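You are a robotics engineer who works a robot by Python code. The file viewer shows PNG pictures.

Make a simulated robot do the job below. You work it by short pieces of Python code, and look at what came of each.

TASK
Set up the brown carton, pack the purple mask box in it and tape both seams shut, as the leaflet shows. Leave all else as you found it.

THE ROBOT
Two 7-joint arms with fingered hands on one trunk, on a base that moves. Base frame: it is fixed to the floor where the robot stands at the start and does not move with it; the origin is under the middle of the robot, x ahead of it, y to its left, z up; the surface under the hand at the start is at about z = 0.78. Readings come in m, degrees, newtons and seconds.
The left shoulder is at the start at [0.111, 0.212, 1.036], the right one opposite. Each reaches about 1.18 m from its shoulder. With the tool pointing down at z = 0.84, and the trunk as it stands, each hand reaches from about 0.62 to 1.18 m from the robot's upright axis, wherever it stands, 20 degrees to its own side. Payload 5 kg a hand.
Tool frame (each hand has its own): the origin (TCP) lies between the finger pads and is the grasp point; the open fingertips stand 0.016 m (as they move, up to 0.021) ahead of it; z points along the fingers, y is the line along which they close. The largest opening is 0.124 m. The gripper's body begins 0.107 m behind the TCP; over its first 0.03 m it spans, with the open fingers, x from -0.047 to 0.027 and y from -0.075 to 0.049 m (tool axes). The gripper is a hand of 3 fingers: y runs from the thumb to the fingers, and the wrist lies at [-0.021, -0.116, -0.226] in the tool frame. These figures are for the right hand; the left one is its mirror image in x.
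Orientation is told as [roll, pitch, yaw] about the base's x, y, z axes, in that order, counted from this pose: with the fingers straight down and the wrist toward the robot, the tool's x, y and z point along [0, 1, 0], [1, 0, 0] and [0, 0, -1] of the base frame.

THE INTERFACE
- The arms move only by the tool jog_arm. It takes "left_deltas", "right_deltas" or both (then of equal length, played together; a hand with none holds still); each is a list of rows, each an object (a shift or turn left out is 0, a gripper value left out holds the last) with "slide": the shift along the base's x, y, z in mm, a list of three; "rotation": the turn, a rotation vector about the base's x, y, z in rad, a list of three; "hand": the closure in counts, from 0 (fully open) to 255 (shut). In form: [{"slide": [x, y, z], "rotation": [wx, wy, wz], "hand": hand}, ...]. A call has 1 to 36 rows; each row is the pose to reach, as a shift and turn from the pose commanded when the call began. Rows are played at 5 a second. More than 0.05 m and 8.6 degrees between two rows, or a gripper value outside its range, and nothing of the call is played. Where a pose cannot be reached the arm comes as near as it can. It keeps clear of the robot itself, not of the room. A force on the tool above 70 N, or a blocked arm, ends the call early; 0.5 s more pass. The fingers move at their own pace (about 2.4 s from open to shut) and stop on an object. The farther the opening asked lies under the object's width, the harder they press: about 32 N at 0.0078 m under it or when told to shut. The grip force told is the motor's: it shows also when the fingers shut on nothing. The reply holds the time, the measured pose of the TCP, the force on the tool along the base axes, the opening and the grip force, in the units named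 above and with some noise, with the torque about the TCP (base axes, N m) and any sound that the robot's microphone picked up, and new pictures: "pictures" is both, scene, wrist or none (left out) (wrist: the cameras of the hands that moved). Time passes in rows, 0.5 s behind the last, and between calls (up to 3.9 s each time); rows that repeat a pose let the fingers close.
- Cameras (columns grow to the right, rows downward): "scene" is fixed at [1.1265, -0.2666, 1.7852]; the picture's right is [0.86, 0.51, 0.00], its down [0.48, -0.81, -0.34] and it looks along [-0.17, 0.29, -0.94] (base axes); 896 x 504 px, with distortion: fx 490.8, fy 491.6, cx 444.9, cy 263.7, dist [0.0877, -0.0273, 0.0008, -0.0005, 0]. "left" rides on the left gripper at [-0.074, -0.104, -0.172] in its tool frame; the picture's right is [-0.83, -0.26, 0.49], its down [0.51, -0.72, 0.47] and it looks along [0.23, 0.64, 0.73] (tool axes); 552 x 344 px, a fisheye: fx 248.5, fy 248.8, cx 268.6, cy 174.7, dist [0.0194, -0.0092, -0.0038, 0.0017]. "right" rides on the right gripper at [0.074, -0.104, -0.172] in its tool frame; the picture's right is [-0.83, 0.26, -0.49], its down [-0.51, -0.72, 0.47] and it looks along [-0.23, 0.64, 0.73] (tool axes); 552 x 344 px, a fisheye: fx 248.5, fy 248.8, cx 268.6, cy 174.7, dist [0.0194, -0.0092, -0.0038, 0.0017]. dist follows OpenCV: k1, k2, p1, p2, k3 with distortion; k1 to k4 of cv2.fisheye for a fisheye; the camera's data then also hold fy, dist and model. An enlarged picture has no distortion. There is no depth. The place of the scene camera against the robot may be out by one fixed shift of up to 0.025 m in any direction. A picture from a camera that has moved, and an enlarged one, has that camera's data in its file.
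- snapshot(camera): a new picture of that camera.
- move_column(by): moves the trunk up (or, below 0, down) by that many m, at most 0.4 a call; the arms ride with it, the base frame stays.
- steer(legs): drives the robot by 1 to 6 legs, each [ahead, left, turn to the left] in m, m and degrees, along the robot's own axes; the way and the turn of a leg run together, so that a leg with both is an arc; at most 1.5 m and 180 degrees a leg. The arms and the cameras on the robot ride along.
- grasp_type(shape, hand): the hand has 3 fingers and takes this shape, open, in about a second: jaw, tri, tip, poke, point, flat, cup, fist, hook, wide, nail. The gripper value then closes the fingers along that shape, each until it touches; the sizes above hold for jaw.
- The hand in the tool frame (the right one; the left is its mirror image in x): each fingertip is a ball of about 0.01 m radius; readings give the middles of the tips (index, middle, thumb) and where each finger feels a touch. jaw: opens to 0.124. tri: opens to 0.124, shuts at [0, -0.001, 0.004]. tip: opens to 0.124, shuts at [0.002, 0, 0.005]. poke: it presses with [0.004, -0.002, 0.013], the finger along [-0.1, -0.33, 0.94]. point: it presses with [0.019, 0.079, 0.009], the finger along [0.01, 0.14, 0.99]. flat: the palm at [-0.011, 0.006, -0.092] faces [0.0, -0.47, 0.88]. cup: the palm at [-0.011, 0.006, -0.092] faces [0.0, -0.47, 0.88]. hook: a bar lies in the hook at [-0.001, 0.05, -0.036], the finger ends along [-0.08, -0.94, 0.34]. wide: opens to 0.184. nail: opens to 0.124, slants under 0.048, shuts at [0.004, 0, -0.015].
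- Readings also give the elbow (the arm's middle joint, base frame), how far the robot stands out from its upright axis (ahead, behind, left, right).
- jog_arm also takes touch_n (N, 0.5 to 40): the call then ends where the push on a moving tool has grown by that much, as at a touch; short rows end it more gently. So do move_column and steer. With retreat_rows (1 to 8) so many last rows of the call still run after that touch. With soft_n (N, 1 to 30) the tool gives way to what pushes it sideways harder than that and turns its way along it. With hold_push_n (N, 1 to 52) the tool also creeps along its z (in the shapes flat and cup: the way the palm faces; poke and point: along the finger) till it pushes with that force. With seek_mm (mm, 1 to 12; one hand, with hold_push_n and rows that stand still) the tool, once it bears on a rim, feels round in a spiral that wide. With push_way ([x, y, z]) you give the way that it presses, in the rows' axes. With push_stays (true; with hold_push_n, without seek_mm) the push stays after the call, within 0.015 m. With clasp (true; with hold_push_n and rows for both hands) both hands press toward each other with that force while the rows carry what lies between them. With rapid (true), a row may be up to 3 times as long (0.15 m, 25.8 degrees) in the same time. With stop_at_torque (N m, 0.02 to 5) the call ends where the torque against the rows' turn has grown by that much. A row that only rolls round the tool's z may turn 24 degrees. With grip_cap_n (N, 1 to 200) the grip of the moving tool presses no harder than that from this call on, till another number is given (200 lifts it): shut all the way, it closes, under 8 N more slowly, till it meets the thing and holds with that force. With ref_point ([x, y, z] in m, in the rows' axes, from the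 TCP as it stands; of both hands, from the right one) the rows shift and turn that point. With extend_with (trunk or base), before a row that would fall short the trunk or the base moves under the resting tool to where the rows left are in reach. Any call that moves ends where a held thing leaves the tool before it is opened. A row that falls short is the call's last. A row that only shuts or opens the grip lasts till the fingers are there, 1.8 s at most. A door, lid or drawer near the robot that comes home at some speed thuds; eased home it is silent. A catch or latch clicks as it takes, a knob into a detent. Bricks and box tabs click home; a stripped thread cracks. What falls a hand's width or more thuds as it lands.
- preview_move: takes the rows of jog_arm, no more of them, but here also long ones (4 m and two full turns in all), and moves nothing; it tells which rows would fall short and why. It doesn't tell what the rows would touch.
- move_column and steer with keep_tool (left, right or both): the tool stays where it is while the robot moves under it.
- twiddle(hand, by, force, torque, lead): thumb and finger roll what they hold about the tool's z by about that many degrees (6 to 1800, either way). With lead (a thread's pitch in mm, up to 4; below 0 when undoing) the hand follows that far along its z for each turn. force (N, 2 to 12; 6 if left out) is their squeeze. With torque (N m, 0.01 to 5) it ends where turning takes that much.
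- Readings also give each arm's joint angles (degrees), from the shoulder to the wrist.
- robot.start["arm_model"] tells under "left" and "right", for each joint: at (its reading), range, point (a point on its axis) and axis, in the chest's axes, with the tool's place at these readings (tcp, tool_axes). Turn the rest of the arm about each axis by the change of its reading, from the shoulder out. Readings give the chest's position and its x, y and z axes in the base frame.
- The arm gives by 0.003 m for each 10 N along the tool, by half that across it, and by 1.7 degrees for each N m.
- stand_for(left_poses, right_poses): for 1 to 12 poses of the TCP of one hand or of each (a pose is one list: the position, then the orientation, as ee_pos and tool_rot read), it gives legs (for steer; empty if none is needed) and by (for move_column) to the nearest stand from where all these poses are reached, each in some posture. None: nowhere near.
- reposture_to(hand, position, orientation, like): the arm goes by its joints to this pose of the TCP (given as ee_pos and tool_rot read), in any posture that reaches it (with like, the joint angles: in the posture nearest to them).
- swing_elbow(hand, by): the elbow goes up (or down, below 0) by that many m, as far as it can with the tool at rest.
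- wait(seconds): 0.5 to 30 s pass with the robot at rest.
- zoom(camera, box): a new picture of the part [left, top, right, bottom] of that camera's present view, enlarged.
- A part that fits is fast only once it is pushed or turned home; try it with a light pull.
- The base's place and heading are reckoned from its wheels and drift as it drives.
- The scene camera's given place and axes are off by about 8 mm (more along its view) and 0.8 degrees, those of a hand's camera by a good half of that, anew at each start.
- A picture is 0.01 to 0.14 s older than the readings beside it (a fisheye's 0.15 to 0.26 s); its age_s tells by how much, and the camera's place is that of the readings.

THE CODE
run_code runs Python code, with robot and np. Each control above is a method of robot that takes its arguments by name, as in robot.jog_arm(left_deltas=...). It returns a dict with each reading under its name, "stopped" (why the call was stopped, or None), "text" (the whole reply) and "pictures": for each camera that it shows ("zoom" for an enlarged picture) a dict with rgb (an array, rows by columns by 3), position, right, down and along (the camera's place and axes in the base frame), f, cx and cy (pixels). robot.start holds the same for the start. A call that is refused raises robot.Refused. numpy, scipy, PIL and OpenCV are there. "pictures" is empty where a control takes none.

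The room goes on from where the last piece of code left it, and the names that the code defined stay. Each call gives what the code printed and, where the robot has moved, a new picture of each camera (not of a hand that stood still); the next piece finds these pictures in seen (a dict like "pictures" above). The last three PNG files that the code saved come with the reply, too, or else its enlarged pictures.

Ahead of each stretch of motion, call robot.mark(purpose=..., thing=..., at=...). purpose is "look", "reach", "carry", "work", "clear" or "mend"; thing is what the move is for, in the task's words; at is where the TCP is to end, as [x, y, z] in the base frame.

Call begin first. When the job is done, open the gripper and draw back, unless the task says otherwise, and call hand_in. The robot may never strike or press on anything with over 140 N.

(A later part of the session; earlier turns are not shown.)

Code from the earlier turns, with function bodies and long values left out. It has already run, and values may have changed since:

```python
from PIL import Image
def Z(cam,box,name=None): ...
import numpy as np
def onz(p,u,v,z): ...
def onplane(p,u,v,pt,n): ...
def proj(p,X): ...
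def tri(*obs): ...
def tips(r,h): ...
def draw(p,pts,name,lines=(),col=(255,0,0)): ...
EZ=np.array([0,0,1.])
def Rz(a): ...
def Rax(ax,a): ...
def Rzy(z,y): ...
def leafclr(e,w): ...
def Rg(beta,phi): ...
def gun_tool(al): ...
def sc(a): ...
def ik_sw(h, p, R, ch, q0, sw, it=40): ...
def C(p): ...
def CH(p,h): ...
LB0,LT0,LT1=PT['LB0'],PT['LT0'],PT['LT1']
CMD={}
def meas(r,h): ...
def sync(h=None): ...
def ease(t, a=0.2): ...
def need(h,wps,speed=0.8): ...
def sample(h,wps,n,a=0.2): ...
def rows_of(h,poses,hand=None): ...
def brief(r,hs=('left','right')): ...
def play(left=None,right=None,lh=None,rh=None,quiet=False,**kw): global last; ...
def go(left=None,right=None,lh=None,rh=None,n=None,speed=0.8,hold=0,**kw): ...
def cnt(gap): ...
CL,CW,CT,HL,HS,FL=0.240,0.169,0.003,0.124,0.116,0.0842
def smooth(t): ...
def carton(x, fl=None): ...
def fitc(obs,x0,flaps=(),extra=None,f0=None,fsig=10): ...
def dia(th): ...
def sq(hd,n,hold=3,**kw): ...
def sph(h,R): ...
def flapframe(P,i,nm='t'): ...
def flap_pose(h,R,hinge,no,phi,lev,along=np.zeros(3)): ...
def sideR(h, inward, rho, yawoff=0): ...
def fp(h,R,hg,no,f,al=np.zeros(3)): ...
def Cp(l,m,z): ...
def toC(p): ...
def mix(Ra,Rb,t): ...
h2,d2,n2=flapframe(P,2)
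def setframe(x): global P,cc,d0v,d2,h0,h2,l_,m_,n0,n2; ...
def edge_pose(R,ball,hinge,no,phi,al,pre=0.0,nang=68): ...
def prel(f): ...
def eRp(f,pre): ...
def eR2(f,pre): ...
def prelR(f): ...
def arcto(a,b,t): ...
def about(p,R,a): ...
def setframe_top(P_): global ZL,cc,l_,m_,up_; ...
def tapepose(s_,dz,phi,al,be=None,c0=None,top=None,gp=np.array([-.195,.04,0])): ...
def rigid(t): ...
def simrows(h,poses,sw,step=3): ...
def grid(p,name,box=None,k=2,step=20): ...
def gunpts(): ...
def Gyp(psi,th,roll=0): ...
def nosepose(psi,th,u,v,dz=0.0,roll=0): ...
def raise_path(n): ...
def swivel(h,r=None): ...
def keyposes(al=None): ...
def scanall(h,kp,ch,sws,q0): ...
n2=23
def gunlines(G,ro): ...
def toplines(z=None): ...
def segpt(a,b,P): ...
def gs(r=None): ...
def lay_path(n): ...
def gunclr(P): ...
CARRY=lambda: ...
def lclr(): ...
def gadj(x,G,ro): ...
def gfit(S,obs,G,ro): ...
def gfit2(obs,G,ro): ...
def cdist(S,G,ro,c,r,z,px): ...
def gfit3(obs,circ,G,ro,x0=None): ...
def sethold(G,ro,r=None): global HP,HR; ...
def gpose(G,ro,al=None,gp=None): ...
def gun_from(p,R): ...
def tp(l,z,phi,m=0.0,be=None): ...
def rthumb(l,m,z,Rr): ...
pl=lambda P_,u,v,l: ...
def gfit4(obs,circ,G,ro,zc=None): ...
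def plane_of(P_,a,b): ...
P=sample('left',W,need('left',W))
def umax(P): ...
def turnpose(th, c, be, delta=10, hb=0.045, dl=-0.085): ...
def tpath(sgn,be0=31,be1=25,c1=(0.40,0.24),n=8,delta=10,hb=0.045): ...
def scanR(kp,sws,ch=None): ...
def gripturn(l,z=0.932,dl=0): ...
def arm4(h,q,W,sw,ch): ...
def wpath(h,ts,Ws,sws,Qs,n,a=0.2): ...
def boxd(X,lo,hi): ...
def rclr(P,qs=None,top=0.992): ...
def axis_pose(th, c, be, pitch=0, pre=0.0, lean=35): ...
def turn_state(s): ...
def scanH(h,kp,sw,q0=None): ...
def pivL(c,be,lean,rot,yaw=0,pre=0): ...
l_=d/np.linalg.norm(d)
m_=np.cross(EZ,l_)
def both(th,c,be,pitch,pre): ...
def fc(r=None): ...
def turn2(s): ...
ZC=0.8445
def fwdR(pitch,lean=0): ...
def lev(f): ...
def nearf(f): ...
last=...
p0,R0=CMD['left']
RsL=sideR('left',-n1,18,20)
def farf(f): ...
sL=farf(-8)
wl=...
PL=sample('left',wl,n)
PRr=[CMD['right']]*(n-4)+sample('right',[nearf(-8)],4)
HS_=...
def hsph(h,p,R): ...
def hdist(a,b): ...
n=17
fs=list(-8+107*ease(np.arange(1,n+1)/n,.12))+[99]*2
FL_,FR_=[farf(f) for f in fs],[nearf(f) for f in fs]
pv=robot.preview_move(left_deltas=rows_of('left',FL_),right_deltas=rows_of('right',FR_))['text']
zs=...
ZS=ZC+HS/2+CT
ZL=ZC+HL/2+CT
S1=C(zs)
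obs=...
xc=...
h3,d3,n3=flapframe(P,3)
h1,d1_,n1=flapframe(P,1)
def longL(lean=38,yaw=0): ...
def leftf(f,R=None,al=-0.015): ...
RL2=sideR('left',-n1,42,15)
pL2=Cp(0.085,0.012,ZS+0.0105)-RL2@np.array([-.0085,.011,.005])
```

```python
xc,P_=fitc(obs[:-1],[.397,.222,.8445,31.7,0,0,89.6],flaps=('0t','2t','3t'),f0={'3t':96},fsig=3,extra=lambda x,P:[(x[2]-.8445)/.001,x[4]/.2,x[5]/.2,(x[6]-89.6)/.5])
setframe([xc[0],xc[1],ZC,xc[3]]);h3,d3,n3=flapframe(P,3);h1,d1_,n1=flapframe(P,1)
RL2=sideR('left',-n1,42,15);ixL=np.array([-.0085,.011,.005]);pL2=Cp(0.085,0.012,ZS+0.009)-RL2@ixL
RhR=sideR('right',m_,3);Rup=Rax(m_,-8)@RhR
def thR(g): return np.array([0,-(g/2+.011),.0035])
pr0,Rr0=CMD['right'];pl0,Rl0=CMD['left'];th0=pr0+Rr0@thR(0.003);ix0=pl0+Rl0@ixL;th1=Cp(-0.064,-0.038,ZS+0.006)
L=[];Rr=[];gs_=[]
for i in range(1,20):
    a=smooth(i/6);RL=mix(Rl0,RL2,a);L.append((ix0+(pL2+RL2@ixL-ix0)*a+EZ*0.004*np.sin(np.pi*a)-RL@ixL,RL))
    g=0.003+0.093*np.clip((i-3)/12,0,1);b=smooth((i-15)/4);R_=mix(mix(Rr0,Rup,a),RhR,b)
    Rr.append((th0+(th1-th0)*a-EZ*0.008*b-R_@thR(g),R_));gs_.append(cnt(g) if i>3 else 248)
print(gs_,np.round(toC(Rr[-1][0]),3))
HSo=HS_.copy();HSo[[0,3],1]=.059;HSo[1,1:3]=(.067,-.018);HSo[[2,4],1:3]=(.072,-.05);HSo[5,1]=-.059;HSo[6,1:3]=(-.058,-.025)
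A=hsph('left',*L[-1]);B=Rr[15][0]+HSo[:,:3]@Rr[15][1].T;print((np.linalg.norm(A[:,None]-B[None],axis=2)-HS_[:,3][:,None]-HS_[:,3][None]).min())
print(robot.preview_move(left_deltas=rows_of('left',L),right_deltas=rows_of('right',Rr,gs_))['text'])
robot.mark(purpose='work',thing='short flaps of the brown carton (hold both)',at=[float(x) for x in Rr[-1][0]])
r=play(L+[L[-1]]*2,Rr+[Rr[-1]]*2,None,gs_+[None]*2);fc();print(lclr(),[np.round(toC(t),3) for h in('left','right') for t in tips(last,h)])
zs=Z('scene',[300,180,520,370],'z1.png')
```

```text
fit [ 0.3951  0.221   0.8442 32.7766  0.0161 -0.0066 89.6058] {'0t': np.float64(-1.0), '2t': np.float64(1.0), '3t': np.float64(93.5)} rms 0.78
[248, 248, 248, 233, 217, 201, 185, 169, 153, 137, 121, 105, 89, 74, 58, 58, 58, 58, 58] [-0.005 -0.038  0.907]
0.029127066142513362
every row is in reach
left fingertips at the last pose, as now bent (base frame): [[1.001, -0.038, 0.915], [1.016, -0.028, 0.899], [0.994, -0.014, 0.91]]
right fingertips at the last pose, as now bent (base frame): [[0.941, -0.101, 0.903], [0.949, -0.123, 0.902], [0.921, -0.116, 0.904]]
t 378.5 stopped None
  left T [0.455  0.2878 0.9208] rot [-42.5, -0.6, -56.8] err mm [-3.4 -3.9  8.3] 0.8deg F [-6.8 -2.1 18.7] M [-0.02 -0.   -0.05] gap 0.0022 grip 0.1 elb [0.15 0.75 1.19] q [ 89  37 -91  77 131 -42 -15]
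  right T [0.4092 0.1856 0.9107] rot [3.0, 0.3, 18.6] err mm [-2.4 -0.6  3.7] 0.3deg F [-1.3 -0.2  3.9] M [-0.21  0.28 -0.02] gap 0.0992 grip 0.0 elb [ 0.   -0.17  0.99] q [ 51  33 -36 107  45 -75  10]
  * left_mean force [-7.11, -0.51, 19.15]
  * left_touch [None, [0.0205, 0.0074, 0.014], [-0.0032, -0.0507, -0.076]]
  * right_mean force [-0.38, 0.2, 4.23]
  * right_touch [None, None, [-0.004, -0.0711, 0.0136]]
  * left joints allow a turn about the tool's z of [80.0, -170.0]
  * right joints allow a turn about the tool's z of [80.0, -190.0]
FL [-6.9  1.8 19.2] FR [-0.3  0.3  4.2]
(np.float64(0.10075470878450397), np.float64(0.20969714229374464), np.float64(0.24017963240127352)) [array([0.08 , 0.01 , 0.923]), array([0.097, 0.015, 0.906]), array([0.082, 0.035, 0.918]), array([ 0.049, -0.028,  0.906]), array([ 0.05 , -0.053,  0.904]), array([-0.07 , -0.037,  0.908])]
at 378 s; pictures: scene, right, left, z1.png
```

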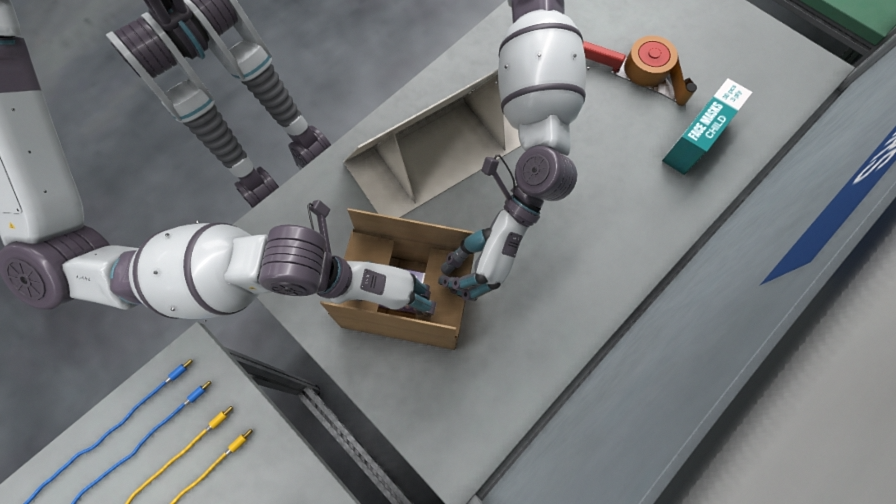

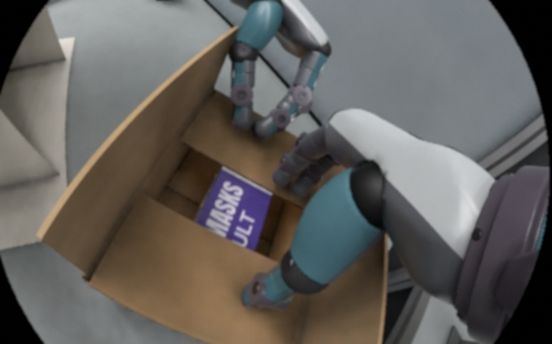

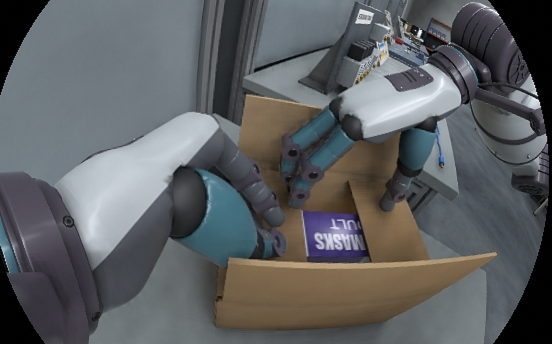

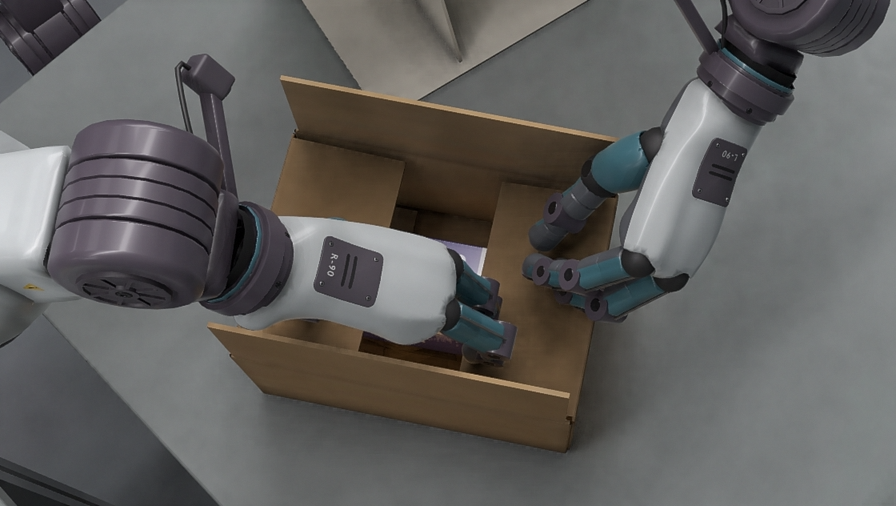

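```python
pl0,Rl0=CMD['left'];pr0,Rr0=CMD['right'];RLg=longL(38,-10)
robot.mark(purpose='reach',thing='left long flap',at=[float(x) for x in leftf(-8,RLg)[0]])
wl=[(pl0+EZ*0.03+0.008*l_-0.004*m_,Rl0),(Cp(0.125,0.03,1.03),mix(Rl0,RLg,.3))]
n=8;r=play(sample('left',wl,n),[(pr0-EZ*0.0055*min(1,(i+1)/4),Rr0) for i in range(n)]);fc();print(swivel('left'),lclr())
last=robot.swing_elbow(hand='left',by=0.11);print(swivel('left'),last['left_joint angles'],lclr())
zs=Z('scene',[300,180,520,370],'z1.png')
```

```text
t 380.6 stopped None
  left T [0.4833 0.3137 1.0302] rot [-21.3, -18.5, -88.6] err mm [-0.7 -0.2  0.2] 0.2deg F [ 0.5 -0.2  0.7] M [ 0.    0.02 -0.03] gap 0.0043 grip 0.2 elb [0.16 0.75 1.21] q [ 91  35 -79  73 132 -61 -50]
  right T [0.4119 0.1857 0.9085] rot [3.0, 0.2, 18.5] err mm [ 0.3 -0.5  7. ] 0.2deg F [-0.6  2.  11.3] M [-0.21  0.28 -0.12] gap 0.0944 grip 0.1 elb [ 0.01 -0.17  0.99] q [ 51  33 -36 107  45 -75  10]
  * right_touch [None, [-0.0222, 0.057, 0.0166], [0.0036, -0.0638, 0.015]]
  * left joints allow a turn about the tool's z of [80.0, -230.0]
  * right joints allow a turn about the tool's z of [80.0, -180.0]
FL [ 0.3 -0.4  0.7] FR [ 0.6  2.  11.3]
-9.104157034610296 (np.float64(0.16023729446036275), np.float64(0.21353562911490828), np.float64(0.2754998775736003))
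17.132098620633634 [109.7, 34.3, -110.7, 73.1, 162.2, -51.7, -66.3] (np.float64(0.22755193431093135), np.float64(0.2994841686943341), np.float64(0.27580034258011527))
at 382 s; pictures: scene, right, left, z1.png
```

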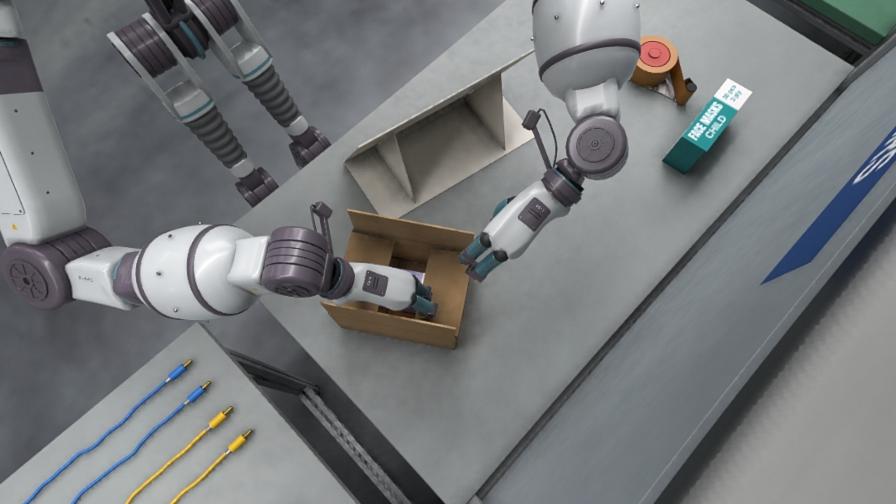

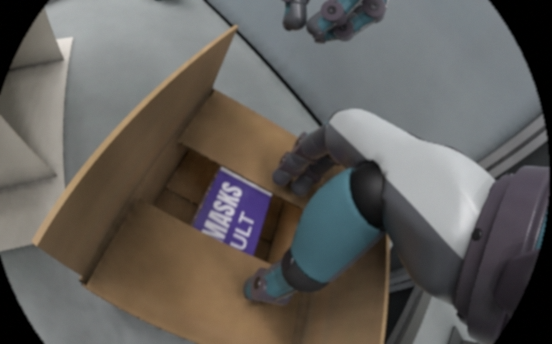

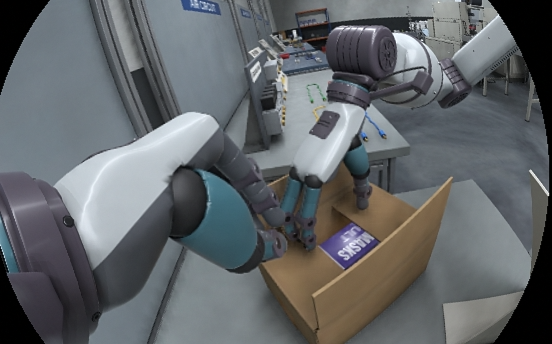

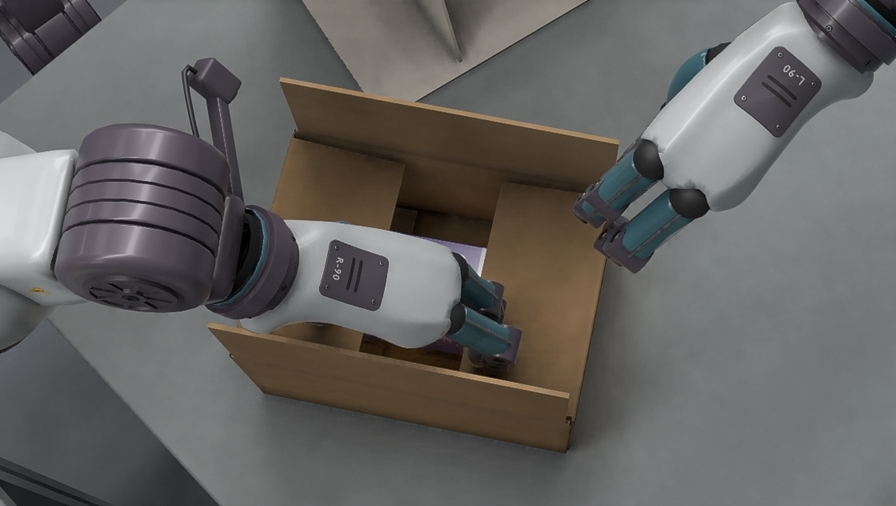

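```python
S1=C(zs)
obs=[(S1,'f0ta',208,326),(S1,'f0tb',568,395),(S1,'f2tb',280,80),(S1,'f2ta',617,143),(S1,'w0ba',264,392),(S1,'w0bb',567,452),(S1,'f3ta',404,163),(S1,'f1tb',502,182)]
xc,P_=fitc(obs,xc,flaps=('0t','2t','3t','1t'),f0={'3t':98,'1t':98},fsig=4,extra=lambda x,P:[(x[2]-.8445)/.001,x[4]/.2,x[5]/.2,(x[6]-89.6)/.5])
setframe([xc[0],xc[1],ZC,xc[3]]);RLg=longL(38,-10)
pl0,Rl0=CMD['left'];sL=leftf(-7,RLg,-0.005)
wl=[(Cp(0.06,0.115,1.025),mix(Rl0,RLg,.62)),(sL[0]+0.006*m_+EZ*0.012,RLg),sL]
PL=sample('left',wl,max(11,need('left',wl)))
def handleaf(h,P): return min((np.array([segpt(LT0,LT1,x[None]) for x in hsph(h,*q)])-HS_[:,3]).min() for q in P)
print(len(PL),handleaf('left',PL),min(hdist(q,CMD['right']) for q in PL),robot.preview_move(left_deltas=rows_of('left',PL))['text'])
r=play(PL);print(swivel('left'),lclr())
```

```text
fit [ 0.3975  0.2205  0.8441 33.3308 -0.0069 -0.0266 89.8187] {'0t': np.float64(-0.6), '2t': np.float64(-1.1), '3t': np.float64(96.9), '1t': np.float64(99.1)} rms 0.60
20 0.049968597267877474 0.08679327559911469 every row is in reach
left fingertips at the last pose, as now bent (base frame): [[0.881, 0.039, 0.967], [0.884, 0.022, 0.981], [0.905, 0.038, 0.972]]
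t 386.7 stopped None
  left T [0.3343 0.3214 0.9764] rot [37.9, -0.2, -170.9] err mm [-1.5 -2.4  1.3] 0.2deg F [ 0.2 -1.   0.5] M [ 0.02 -0.03  0.02] gap 0.0043 grip 0.0 elb [0.11 0.81 1.22] q [  90   46  -84   99  126  -66 -129]
  * right_touch [None, [-0.0207, 0.0545, 0.0148], [0.0038, -0.0624, 0.0146]]
  * left joints allow a turn about the tool's z of [160.0, -140.0]
-4.376292218622057 (np.float64(0.1426685147513591), np.float64(0.2653870235615351), np.float64(0.13694981958138464))
at 387 s; pictures: scene, left
```

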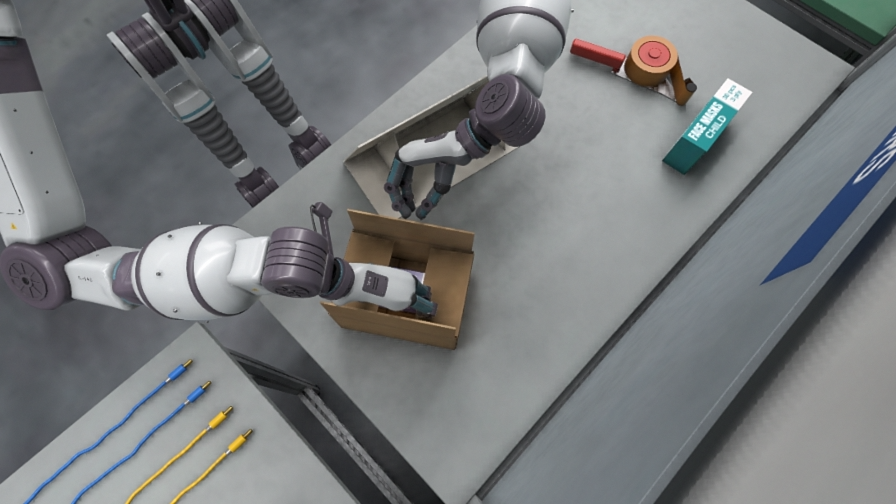

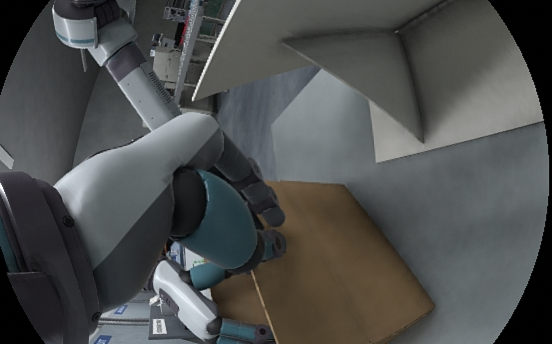

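```python
import linecache
ks=sorted([k for k in linecache.cache if k.startswith('code')], key=lambda s:int(s[4:]) if s[4:].isdigit() else 0)
def src(f):
    try:
        co=f.__code__; L=linecache.cache[co.co_filename][2]; i=co.co_firstlineno-1; out=[L[i]]
        j=i+1
        while j<len(L) and (L[j].startswith(' ') or L[j].strip()==''):
            out.append(L[j]); j+=1
        print(''.join(out).rstrip())
    except Exception as e: print(f,e)
for f in [Z,C,CH,onz,onplane,proj,draw,go,play,sample,need,rows_of,ease,smooth,cnt,sync,meas,tips,brief,fc,gs,mix,Rax,Rz,Rzy,sideR,Gyp,Rg,swivel,scanH,simrows,ik_sw,lclr,leafclr,gunclr,umax,carton,fitc,setframe,flapframe,flap_pose,edge_pose,gpose,gun_from,tp,sethold,gun_tool,rthumb,gfit4,gunlines]:
    src(f)
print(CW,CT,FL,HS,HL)
```

```text
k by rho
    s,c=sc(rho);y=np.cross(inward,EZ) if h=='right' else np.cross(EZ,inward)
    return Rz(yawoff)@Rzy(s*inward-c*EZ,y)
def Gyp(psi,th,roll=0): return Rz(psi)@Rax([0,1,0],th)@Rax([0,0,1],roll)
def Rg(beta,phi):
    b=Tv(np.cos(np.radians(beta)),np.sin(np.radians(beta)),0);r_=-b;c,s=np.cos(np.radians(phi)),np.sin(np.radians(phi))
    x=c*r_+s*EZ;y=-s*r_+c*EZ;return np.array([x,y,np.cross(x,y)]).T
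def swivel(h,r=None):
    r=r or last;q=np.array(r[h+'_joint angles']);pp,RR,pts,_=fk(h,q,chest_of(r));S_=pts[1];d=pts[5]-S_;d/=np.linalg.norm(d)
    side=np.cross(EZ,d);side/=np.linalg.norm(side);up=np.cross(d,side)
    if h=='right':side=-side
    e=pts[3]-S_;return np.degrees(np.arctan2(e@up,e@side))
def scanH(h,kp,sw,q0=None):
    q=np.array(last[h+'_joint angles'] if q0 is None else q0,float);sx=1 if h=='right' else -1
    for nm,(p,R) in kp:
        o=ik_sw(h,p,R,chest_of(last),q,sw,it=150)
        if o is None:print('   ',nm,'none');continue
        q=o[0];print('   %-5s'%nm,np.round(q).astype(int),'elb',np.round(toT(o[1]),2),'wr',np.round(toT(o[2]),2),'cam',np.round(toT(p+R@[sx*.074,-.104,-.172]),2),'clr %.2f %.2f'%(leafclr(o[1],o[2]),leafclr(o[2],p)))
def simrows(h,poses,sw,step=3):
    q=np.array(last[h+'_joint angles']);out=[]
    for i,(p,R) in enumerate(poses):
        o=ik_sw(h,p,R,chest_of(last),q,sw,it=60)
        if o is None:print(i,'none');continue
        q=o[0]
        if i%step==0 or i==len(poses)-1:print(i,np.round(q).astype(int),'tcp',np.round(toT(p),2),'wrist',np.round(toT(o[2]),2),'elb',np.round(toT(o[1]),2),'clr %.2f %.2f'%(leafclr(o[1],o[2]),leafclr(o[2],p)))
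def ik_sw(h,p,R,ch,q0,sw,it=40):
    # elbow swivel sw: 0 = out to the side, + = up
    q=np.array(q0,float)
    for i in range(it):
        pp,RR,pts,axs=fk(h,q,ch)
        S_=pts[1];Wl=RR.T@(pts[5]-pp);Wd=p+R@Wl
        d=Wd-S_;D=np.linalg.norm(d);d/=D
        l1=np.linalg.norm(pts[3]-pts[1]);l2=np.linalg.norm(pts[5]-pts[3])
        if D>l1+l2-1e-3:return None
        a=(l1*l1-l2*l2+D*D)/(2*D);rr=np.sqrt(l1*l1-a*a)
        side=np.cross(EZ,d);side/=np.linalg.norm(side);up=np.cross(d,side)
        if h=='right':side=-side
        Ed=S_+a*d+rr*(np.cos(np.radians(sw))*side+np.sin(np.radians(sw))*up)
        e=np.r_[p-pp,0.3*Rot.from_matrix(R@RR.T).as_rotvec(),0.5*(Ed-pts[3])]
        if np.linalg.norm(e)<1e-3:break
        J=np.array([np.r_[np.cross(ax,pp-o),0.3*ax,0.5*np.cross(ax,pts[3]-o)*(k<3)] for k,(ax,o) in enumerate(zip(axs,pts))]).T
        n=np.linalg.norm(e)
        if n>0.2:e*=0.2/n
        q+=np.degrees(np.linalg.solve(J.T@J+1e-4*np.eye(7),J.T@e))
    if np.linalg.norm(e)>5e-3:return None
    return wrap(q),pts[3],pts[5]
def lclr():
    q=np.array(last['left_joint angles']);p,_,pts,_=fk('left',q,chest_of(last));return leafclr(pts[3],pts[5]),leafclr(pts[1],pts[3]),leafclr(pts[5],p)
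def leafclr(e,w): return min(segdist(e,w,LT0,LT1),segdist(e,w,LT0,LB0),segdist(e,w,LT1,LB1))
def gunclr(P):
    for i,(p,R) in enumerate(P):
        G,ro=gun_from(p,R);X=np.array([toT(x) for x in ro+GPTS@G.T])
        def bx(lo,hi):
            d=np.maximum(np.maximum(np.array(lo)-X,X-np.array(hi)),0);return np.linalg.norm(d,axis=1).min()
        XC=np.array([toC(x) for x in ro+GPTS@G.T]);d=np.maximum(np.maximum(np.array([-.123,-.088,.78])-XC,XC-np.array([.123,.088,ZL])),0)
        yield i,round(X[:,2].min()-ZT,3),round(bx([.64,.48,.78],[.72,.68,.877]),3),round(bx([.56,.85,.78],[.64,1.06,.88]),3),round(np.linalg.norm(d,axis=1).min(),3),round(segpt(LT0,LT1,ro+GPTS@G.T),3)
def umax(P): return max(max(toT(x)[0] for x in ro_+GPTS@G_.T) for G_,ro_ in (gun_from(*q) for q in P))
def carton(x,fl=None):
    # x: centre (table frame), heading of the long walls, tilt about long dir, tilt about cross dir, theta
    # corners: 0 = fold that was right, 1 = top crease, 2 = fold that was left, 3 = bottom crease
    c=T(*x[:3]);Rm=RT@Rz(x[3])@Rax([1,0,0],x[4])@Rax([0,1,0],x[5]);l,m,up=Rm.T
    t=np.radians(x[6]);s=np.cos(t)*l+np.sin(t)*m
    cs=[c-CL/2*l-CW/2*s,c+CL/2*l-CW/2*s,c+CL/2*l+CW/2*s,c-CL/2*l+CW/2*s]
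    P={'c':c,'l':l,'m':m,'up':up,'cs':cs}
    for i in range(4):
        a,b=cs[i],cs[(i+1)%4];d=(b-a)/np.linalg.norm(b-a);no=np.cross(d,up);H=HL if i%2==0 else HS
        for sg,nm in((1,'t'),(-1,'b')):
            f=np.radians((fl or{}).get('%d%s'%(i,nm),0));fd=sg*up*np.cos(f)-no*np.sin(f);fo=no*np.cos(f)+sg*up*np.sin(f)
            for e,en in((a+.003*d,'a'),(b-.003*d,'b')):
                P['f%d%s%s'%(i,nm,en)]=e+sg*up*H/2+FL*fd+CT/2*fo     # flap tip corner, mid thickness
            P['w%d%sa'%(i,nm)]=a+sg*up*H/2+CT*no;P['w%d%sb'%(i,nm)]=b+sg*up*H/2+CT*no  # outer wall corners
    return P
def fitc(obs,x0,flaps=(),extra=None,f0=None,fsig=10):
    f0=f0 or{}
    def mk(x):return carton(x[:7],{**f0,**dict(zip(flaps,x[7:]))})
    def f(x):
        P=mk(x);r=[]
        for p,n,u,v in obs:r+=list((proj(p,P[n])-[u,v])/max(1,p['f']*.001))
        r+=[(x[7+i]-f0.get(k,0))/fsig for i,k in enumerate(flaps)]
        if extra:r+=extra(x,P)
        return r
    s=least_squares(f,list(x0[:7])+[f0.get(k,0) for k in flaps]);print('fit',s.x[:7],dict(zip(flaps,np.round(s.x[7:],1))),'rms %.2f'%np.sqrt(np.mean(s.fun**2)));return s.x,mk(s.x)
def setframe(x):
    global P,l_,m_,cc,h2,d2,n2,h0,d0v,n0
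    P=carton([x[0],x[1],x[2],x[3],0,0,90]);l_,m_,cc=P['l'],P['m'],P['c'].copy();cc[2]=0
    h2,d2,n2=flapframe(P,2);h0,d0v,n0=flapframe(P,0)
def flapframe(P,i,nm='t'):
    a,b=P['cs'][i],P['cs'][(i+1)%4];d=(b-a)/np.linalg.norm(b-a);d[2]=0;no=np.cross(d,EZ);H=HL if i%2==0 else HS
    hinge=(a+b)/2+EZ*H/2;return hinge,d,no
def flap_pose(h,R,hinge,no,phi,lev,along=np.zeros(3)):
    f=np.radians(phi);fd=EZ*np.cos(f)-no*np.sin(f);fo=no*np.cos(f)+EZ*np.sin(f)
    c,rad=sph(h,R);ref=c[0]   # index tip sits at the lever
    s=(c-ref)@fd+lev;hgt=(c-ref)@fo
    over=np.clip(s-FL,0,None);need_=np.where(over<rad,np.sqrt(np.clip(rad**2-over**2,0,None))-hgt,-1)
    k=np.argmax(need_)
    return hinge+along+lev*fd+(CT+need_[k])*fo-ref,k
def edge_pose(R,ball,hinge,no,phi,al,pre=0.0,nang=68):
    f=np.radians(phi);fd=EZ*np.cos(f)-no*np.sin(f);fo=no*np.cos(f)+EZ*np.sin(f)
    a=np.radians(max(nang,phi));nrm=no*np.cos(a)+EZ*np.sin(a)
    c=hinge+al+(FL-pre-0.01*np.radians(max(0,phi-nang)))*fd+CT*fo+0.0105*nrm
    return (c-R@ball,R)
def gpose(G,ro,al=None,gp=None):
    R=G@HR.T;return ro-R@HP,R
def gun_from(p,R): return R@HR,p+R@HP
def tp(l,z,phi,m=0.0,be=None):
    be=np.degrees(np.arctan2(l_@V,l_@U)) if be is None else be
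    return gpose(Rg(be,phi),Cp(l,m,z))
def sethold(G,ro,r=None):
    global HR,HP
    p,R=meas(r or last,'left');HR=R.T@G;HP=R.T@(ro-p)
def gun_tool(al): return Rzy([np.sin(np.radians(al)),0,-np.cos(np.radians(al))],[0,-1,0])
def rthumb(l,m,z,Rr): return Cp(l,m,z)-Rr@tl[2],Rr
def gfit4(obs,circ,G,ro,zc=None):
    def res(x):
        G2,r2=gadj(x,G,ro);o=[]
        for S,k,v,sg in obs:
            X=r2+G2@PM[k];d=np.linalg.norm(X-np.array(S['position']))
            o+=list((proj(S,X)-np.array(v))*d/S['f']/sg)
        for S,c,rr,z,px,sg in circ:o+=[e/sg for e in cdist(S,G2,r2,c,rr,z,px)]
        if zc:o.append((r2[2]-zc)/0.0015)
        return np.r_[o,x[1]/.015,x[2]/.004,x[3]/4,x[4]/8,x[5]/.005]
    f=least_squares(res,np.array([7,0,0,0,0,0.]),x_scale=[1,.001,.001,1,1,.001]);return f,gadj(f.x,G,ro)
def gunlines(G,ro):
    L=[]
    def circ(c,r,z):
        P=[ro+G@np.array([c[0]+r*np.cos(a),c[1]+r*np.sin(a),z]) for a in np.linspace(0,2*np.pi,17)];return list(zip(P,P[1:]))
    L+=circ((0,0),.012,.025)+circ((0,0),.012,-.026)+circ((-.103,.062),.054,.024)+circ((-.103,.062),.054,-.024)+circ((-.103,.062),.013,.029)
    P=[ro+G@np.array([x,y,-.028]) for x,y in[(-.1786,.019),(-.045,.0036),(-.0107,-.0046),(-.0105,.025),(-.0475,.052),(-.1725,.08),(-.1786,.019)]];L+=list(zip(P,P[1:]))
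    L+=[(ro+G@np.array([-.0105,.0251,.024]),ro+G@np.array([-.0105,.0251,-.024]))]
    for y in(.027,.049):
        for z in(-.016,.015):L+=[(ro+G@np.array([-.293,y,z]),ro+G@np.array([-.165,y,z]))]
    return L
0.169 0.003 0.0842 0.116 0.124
at 387 s; pictures: none, as the robot has not moved
```

```python
zs=Z('scene',[300,180,520,370],'z1.png')
sc_=robot.snapshot(camera='scene')['pictures']['scene'];Image.fromarray(sc_['rgb']).save('s.png')
Ls=robot.snapshot(camera='left')['pictures']['left'];Image.fromarray(Ls['rgb']).save('b.png')
print(last['text'])
```

```text
clock: 386.7
left_ee_pos: [0.8913, 0.0372, 0.9764]
left_tool_rot: [37.9, -0.2, -170.9]
left_ft_force: [-0.1, -1.0, 0.5]
left_ft_torque: [0.01, -0.03, 0.02]
left_finger_gap: 0.0043
left_gripper_force: 0.0
left_shape: jaw
left_fingertips: [[-0.0087, 0.0112, 0.0054], [0.0147, 0.0113, 0.0052], [0.0003, -0.0127, 0.0034]]
left_joint angles: [89.7, 45.8, -84.2, 99.3, 125.8, -66.1, -128.8]
left_elbow: [0.7965, 0.5678, 1.2156]
right_ee_pos: [0.9338, -0.1128, 0.9085]
right_tool_rot: [2.9, 0.5, 18.6]
right_ft_force: [2.9, 1.3, 11.5]
right_ft_torque: [-0.16, 0.47, -0.03]
right_finger_gap: 0.0954
right_gripper_force: 1.1
right_shape: jaw
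right_fingertips: [[0.0089, 0.0559, 0.0046], [-0.0154, 0.0556, 0.0044], [0.0004, -0.0547, 0.0043]]
right_touch: [-, [-0.0207, 0.0545, 0.0148], [0.0038, -0.0624, 0.0146]]
right_joint angles: [51.4, 32.9, -36.6, 106.6, 44.8, -74.9, 10.3]
right_elbow: [0.4515, -0.3539, 0.994]
left joints allow a turn about the tool's z of: [160.0, -140.0]
trunk travel left (down, up): [-0.509, 0.054]
robot x, y, heading: [0.2859, 0.1613, -14.8]
stands out: [0.79, 0.26, 0.614, 0.548]
chest position: [0.3084, 0.1539, 1.3303]
chest axes: [[0.9187, -0.2464, -0.3085], [0.2589, 0.9659, -0.0003], [0.2981, -0.0796, 0.9512]]
at 387 s; pictures: z1.png, s.png, b.png
```

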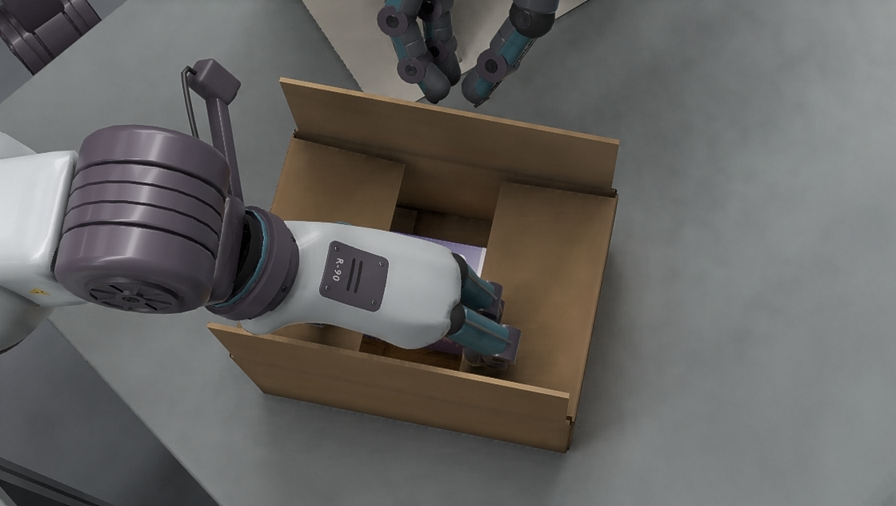

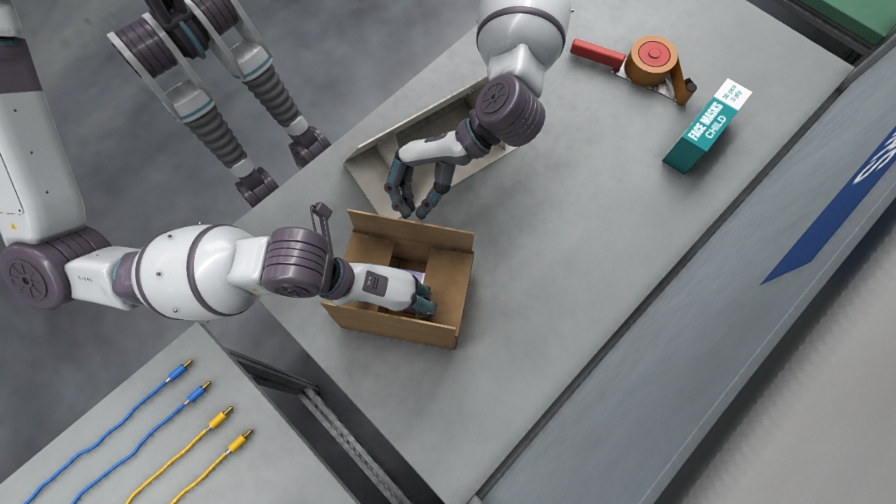

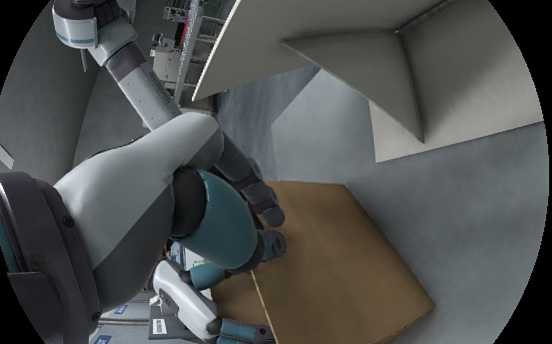

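```python
for f in [Z,C,CH,onz,onplane,proj,draw,go,play,sample,need,rows_of,ease,smooth,cnt,sync,meas,tips,brief,fc,gs,mix,Rax,Rz,Rzy,sideR,sph,tri,toplines]:
    src(f)
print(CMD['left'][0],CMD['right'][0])
```

```text
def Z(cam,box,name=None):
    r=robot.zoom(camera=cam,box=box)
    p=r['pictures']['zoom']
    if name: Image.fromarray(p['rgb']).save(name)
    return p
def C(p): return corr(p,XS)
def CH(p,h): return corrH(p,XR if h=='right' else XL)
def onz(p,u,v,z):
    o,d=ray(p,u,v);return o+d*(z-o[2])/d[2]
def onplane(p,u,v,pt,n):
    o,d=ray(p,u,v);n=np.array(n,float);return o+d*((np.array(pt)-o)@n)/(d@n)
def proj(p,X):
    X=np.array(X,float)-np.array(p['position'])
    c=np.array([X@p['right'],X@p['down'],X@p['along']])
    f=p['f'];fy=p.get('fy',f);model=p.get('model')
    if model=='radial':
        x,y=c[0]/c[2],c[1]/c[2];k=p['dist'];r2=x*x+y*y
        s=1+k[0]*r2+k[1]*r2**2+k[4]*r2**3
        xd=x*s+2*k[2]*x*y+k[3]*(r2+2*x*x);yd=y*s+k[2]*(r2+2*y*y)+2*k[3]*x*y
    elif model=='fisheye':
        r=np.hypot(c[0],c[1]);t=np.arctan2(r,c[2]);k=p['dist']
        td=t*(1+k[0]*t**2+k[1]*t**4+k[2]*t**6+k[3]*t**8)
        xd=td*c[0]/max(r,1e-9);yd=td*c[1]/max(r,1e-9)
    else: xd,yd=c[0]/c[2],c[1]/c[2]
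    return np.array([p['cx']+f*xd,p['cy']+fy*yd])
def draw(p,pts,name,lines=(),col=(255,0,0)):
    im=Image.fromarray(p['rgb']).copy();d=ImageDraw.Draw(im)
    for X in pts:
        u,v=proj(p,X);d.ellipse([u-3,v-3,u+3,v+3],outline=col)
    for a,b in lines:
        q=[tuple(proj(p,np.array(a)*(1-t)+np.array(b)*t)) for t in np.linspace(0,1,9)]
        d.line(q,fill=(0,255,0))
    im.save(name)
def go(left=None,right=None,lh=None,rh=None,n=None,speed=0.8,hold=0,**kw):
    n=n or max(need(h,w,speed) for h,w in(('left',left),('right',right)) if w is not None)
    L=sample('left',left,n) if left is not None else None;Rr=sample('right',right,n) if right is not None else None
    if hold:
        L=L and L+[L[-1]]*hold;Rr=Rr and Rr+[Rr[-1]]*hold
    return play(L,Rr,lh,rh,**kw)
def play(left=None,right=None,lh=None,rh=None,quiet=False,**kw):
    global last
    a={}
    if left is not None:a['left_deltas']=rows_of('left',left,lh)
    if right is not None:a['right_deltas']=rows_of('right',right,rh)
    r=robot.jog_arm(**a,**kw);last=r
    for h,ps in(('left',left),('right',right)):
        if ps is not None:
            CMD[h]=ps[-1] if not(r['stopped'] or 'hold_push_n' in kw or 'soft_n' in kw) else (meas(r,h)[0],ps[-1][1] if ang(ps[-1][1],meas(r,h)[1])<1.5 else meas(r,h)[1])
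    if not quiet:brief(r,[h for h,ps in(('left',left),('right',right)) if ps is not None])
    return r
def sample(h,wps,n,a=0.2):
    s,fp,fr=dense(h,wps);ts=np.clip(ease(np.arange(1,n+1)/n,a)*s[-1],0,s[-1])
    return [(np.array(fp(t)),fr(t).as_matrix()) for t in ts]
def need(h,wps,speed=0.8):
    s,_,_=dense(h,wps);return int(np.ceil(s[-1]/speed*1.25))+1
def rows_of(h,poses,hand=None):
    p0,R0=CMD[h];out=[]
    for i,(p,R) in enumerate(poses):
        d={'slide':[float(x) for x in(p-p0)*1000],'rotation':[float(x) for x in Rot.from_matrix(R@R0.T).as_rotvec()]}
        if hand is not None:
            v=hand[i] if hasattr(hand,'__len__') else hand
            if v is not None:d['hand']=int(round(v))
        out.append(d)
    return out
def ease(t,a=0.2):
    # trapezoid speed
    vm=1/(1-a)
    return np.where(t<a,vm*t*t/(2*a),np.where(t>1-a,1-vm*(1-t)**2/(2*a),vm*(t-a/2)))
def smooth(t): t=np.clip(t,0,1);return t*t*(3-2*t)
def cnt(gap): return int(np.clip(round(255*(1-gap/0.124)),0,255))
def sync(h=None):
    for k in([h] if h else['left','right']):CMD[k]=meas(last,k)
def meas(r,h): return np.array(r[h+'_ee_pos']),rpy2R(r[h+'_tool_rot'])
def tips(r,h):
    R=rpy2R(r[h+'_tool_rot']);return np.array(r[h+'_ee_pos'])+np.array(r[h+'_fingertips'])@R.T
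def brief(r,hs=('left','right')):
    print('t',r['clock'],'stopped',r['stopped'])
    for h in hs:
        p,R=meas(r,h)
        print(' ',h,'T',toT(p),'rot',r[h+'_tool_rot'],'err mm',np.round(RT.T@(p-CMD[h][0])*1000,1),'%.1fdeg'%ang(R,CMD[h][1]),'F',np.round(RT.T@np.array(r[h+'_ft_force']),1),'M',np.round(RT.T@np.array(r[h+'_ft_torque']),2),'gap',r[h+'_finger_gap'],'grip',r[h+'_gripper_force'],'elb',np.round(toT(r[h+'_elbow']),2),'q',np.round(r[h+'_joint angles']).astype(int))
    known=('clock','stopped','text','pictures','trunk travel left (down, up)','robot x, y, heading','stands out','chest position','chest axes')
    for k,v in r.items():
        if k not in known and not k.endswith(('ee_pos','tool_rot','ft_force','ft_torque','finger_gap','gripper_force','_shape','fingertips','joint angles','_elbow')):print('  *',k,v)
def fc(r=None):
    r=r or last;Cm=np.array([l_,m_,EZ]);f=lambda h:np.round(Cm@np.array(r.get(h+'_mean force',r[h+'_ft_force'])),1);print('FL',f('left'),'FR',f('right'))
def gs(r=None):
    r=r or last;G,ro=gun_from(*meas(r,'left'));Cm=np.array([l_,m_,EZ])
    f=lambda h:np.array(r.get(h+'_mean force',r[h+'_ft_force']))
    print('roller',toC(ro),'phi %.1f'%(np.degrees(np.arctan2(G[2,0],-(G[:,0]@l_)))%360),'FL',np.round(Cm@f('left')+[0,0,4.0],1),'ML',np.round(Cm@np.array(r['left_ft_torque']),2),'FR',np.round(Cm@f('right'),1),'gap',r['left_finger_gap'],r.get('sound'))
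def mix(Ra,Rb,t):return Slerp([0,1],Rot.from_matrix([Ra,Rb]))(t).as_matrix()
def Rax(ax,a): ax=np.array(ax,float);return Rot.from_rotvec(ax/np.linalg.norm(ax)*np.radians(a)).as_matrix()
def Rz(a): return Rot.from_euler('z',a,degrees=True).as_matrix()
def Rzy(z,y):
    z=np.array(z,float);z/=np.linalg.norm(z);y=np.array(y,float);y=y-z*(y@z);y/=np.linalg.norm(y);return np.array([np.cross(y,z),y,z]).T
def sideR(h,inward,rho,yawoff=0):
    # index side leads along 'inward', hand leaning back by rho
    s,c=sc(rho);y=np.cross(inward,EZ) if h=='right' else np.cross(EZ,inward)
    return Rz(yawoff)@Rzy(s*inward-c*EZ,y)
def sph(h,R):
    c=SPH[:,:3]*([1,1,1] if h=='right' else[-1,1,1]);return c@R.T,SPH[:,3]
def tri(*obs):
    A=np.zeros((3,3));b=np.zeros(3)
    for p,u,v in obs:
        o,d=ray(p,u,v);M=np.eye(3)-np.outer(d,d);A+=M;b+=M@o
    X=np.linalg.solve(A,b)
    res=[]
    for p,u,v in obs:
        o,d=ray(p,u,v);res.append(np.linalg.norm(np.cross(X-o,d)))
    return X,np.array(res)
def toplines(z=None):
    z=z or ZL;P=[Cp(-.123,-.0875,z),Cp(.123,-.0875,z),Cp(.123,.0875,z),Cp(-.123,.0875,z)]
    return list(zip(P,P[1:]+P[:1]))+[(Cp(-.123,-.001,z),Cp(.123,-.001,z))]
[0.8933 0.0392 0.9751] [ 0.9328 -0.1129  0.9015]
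at 387 s; pictures: none, as the robot has not moved
```

```python
def levL(f): return 0.064-0.010*smooth(max(f,0)/90)
def leftf2(f,dz=0,al=-0.012): return flap_pose('left',RLg,h2,n2,f,levL(f),al*l_)[0]-EZ*dz,RLg
B=meas(last,'right');Bs=B[0]+HSo[:,:3]@B[1].T
for f in(-7,0,20,40,60,75,90):
    q=leftf2(f);A=hsph('left',*q)
    print(f,flap_pose('left',RLg,h2,n2,f,levL(f))[1],np.round(toC(A[0]),4),np.round(toC(A[3]),4),np.round(toC(A[5]),4),'hd %.3f'%(np.linalg.norm(A[:,None]-Bs[None],axis=2)-HS_[:,3][:,None]-HS_[:,3][None]).min())
for sw in(-10,5,20):
    print(sw);scanH('left',[('%d'%f,leftf2(f)) for f in(-7,30,60,90)],sw)
S1=C(zs);Pm=carton([xc[0],xc[1],ZC,xc[3],0,0,90],{'0t':0,'2t':0,'1t':98,'3t':98})
draw(S1,[Pm[k] for k in Pm if k[0]=='f' and k[2]=='t']+[Pm['w0ba'],Pm['w0bb']]+list(tips(last,'left'))+list(tips(last,'right')),'z1.png')
```

```text
-7 3 [-0.012   0.1258  0.9659] [-0.0154  0.1067  0.981 ] [0.0097 0.1164 0.9727] hd 0.108
0 3 [-0.012   0.1165  0.9705] [-0.0154  0.0975  0.9856] [0.0097 0.1071 0.9773] hd 0.099
20 3 [-0.012   0.0872  0.9742] [-0.0154  0.0682  0.9893] [0.0097 0.0778 0.9811] hd 0.077
40 3 [-0.012   0.0597  0.9638] [-0.0154  0.0407  0.9789] [0.0097 0.0504 0.9706] hd 0.054
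60 0 [-0.012   0.042   0.9461] [-0.0154  0.023   0.9611] [0.0097 0.0326 0.9529] hd 0.042
75 0 [-0.012   0.035   0.9332] [-0.0154  0.016   0.9483] [0.0097 0.0256 0.94  ] hd 0.038
90 0 [-0.012   0.0305  0.9195] [-0.0154  0.0115  0.9346] [0.0097 0.0211 0.9263] hd 0.039
-10
   -7    [  84   45  -76  100  121  -69 -126] elb [0.1  0.81 1.18] wr [0.39 0.48 1.17] cam [0.36 0.51 1.07] clr 0.13 0.13
   30    [  87   39  -79   95  122  -68 -125] elb [0.13 0.77 1.19] wr [0.42 0.43 1.17] cam [0.39 0.47 1.07] clr 0.14 0.17
   60    [  86   35  -80   90  121  -68 -127] elb [0.15 0.75 1.18] wr [0.43 0.41 1.15] cam [0.41 0.44 1.05] clr 0.12 0.19
   90    [  85   34  -81   87  120  -67 -129] elb [0.15 0.73 1.17] wr [0.44 0.4  1.12] cam [0.41 0.43 1.02] clr 0.10 0.21
5
   -7    [ 100   46  -98  100  133  -60 -134] elb [0.12 0.82 1.27] wr [0.39 0.48 1.17] cam [0.36 0.51 1.07] clr 0.16 0.13
   30    [ 101   40  -98   95  135  -59 -133] elb [0.15 0.78 1.27] wr [0.42 0.43 1.17] cam [0.39 0.47 1.07] clr 0.17 0.17
   60    [  99   36  -98   90  135  -59 -135] elb [0.17 0.75 1.25] wr [0.43 0.41 1.15] cam [0.41 0.44 1.05] clr 0.16 0.19
   90    [  97   34  -99   87  134  -58 -136] elb [0.17 0.73 1.24] wr [0.44 0.4  1.12] cam [0.41 0.43 1.02] clr 0.14 0.21
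20
   -7    [ 114   42 -118  100  149  -52 -145] elb [0.14 0.8  1.35] wr [0.39 0.48 1.17] cam [0.36 0.51 1.07] clr 0.18 0.13
   30    [ 113   37 -117   95  151  -53 -144] elb [0.17 0.76 1.35] wr [0.42 0.43 1.17] cam [0.39 0.47 1.07] clr 0.20 0.17
   60    [ 111   33 -116   90  151  -52 -145] elb [0.19 0.73 1.33] wr [0.43 0.41 1.15] cam [0.41 0.44 1.05] clr 0.19 0.19
   90    [ 108   31 -116   87  151  -52 -147] elb [0.19 0.71 1.31] wr [0.44 0.4  1.12] cam [0.41 0.43 1.02] clr 0.18 0.21
at 387 s; pictures: z1.png
```

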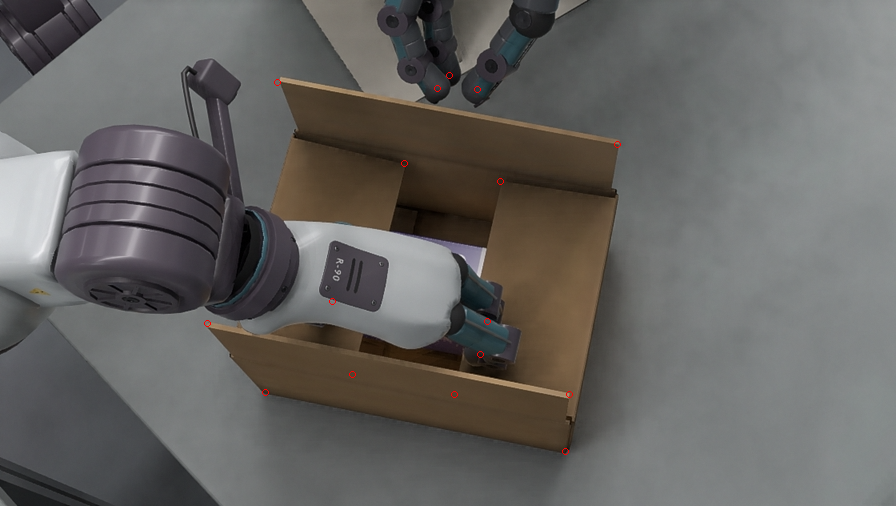

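```python
robot.mark(purpose='work',thing='left long flap of the brown carton',at=[float(x) for x in leftf2(90)[0]])
last=robot.swing_elbow(hand='left',by=0.11);print(swivel('left'),last['left_joint angles'],lclr())
n=15;fs=list(-7+97*ease(np.arange(1,n+1)/n,.12))
PL=[leftf2(f,0.002*smooth((f-70)/20)) for f in fs];PL+=[PL[-1]]*2
pv=robot.preview_move(left_deltas=rows_of('left',PL))['text'];print(pv)
if 'every row' in pv:
    r=play(PL);fc();print(swivel('left'),lclr(),[np.round(toC(t),4) for t in tips(last,'left')])
    zs=Z('scene',[300,180,520,370],'z1.png')
```

```text
14.830392300845135 [109.6, 43.9, -111.3, 99.4, 143.7, -55.3, -141.0] (np.float64(0.17721906161711268), np.float64(0.3272768142046357), np.float64(0.13683259671596953))
every row is in reach
left fingertips at the last pose, as now bent (base frame): [[0.905, -0.053, 0.918], [0.908, -0.071, 0.933], [0.93, -0.055, 0.924]]
t 391.7 stopped None
  left T [0.381  0.2391 0.9307] rot [37.9, -0.3, -170.9] err mm [-1.2 -1.3  4. ] 0.3deg F [-1.  -0.6  6. ] M [-0.05  0.09 -0.02] gap 0.0029 grip 0.0 elb [0.18 0.73 1.26] q [ 100   33 -103   87  139  -56 -138]
  * left_mean force [-1.45, 0.91, 5.24]
  * left_touch [[-0.0143, 0.0126, 0.0166], None, None]
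  * right_mean force [3.44, 0.37, 11.9]
  * right_touch [None, [-0.0206, 0.0562, 0.0147], [0.004, -0.0637, 0.0149]]
  * left joints allow a turn about the tool's z of [180.0, -140.0]
FL [-1.1  1.3  5.2] FR [ 3.4 -0.8 11.9]
8.98575301990828 (np.float64(0.15621984569800954), np.float64(0.241127736282437), np.float64(0.20499873594581433)) [array([-0.0144,  0.0303,  0.9216]), array([-0.017 ,  0.0105,  0.9365]), array([0.0086, 0.0201, 0.9281])]
at 392 s; pictures: scene, left, z1.png
```

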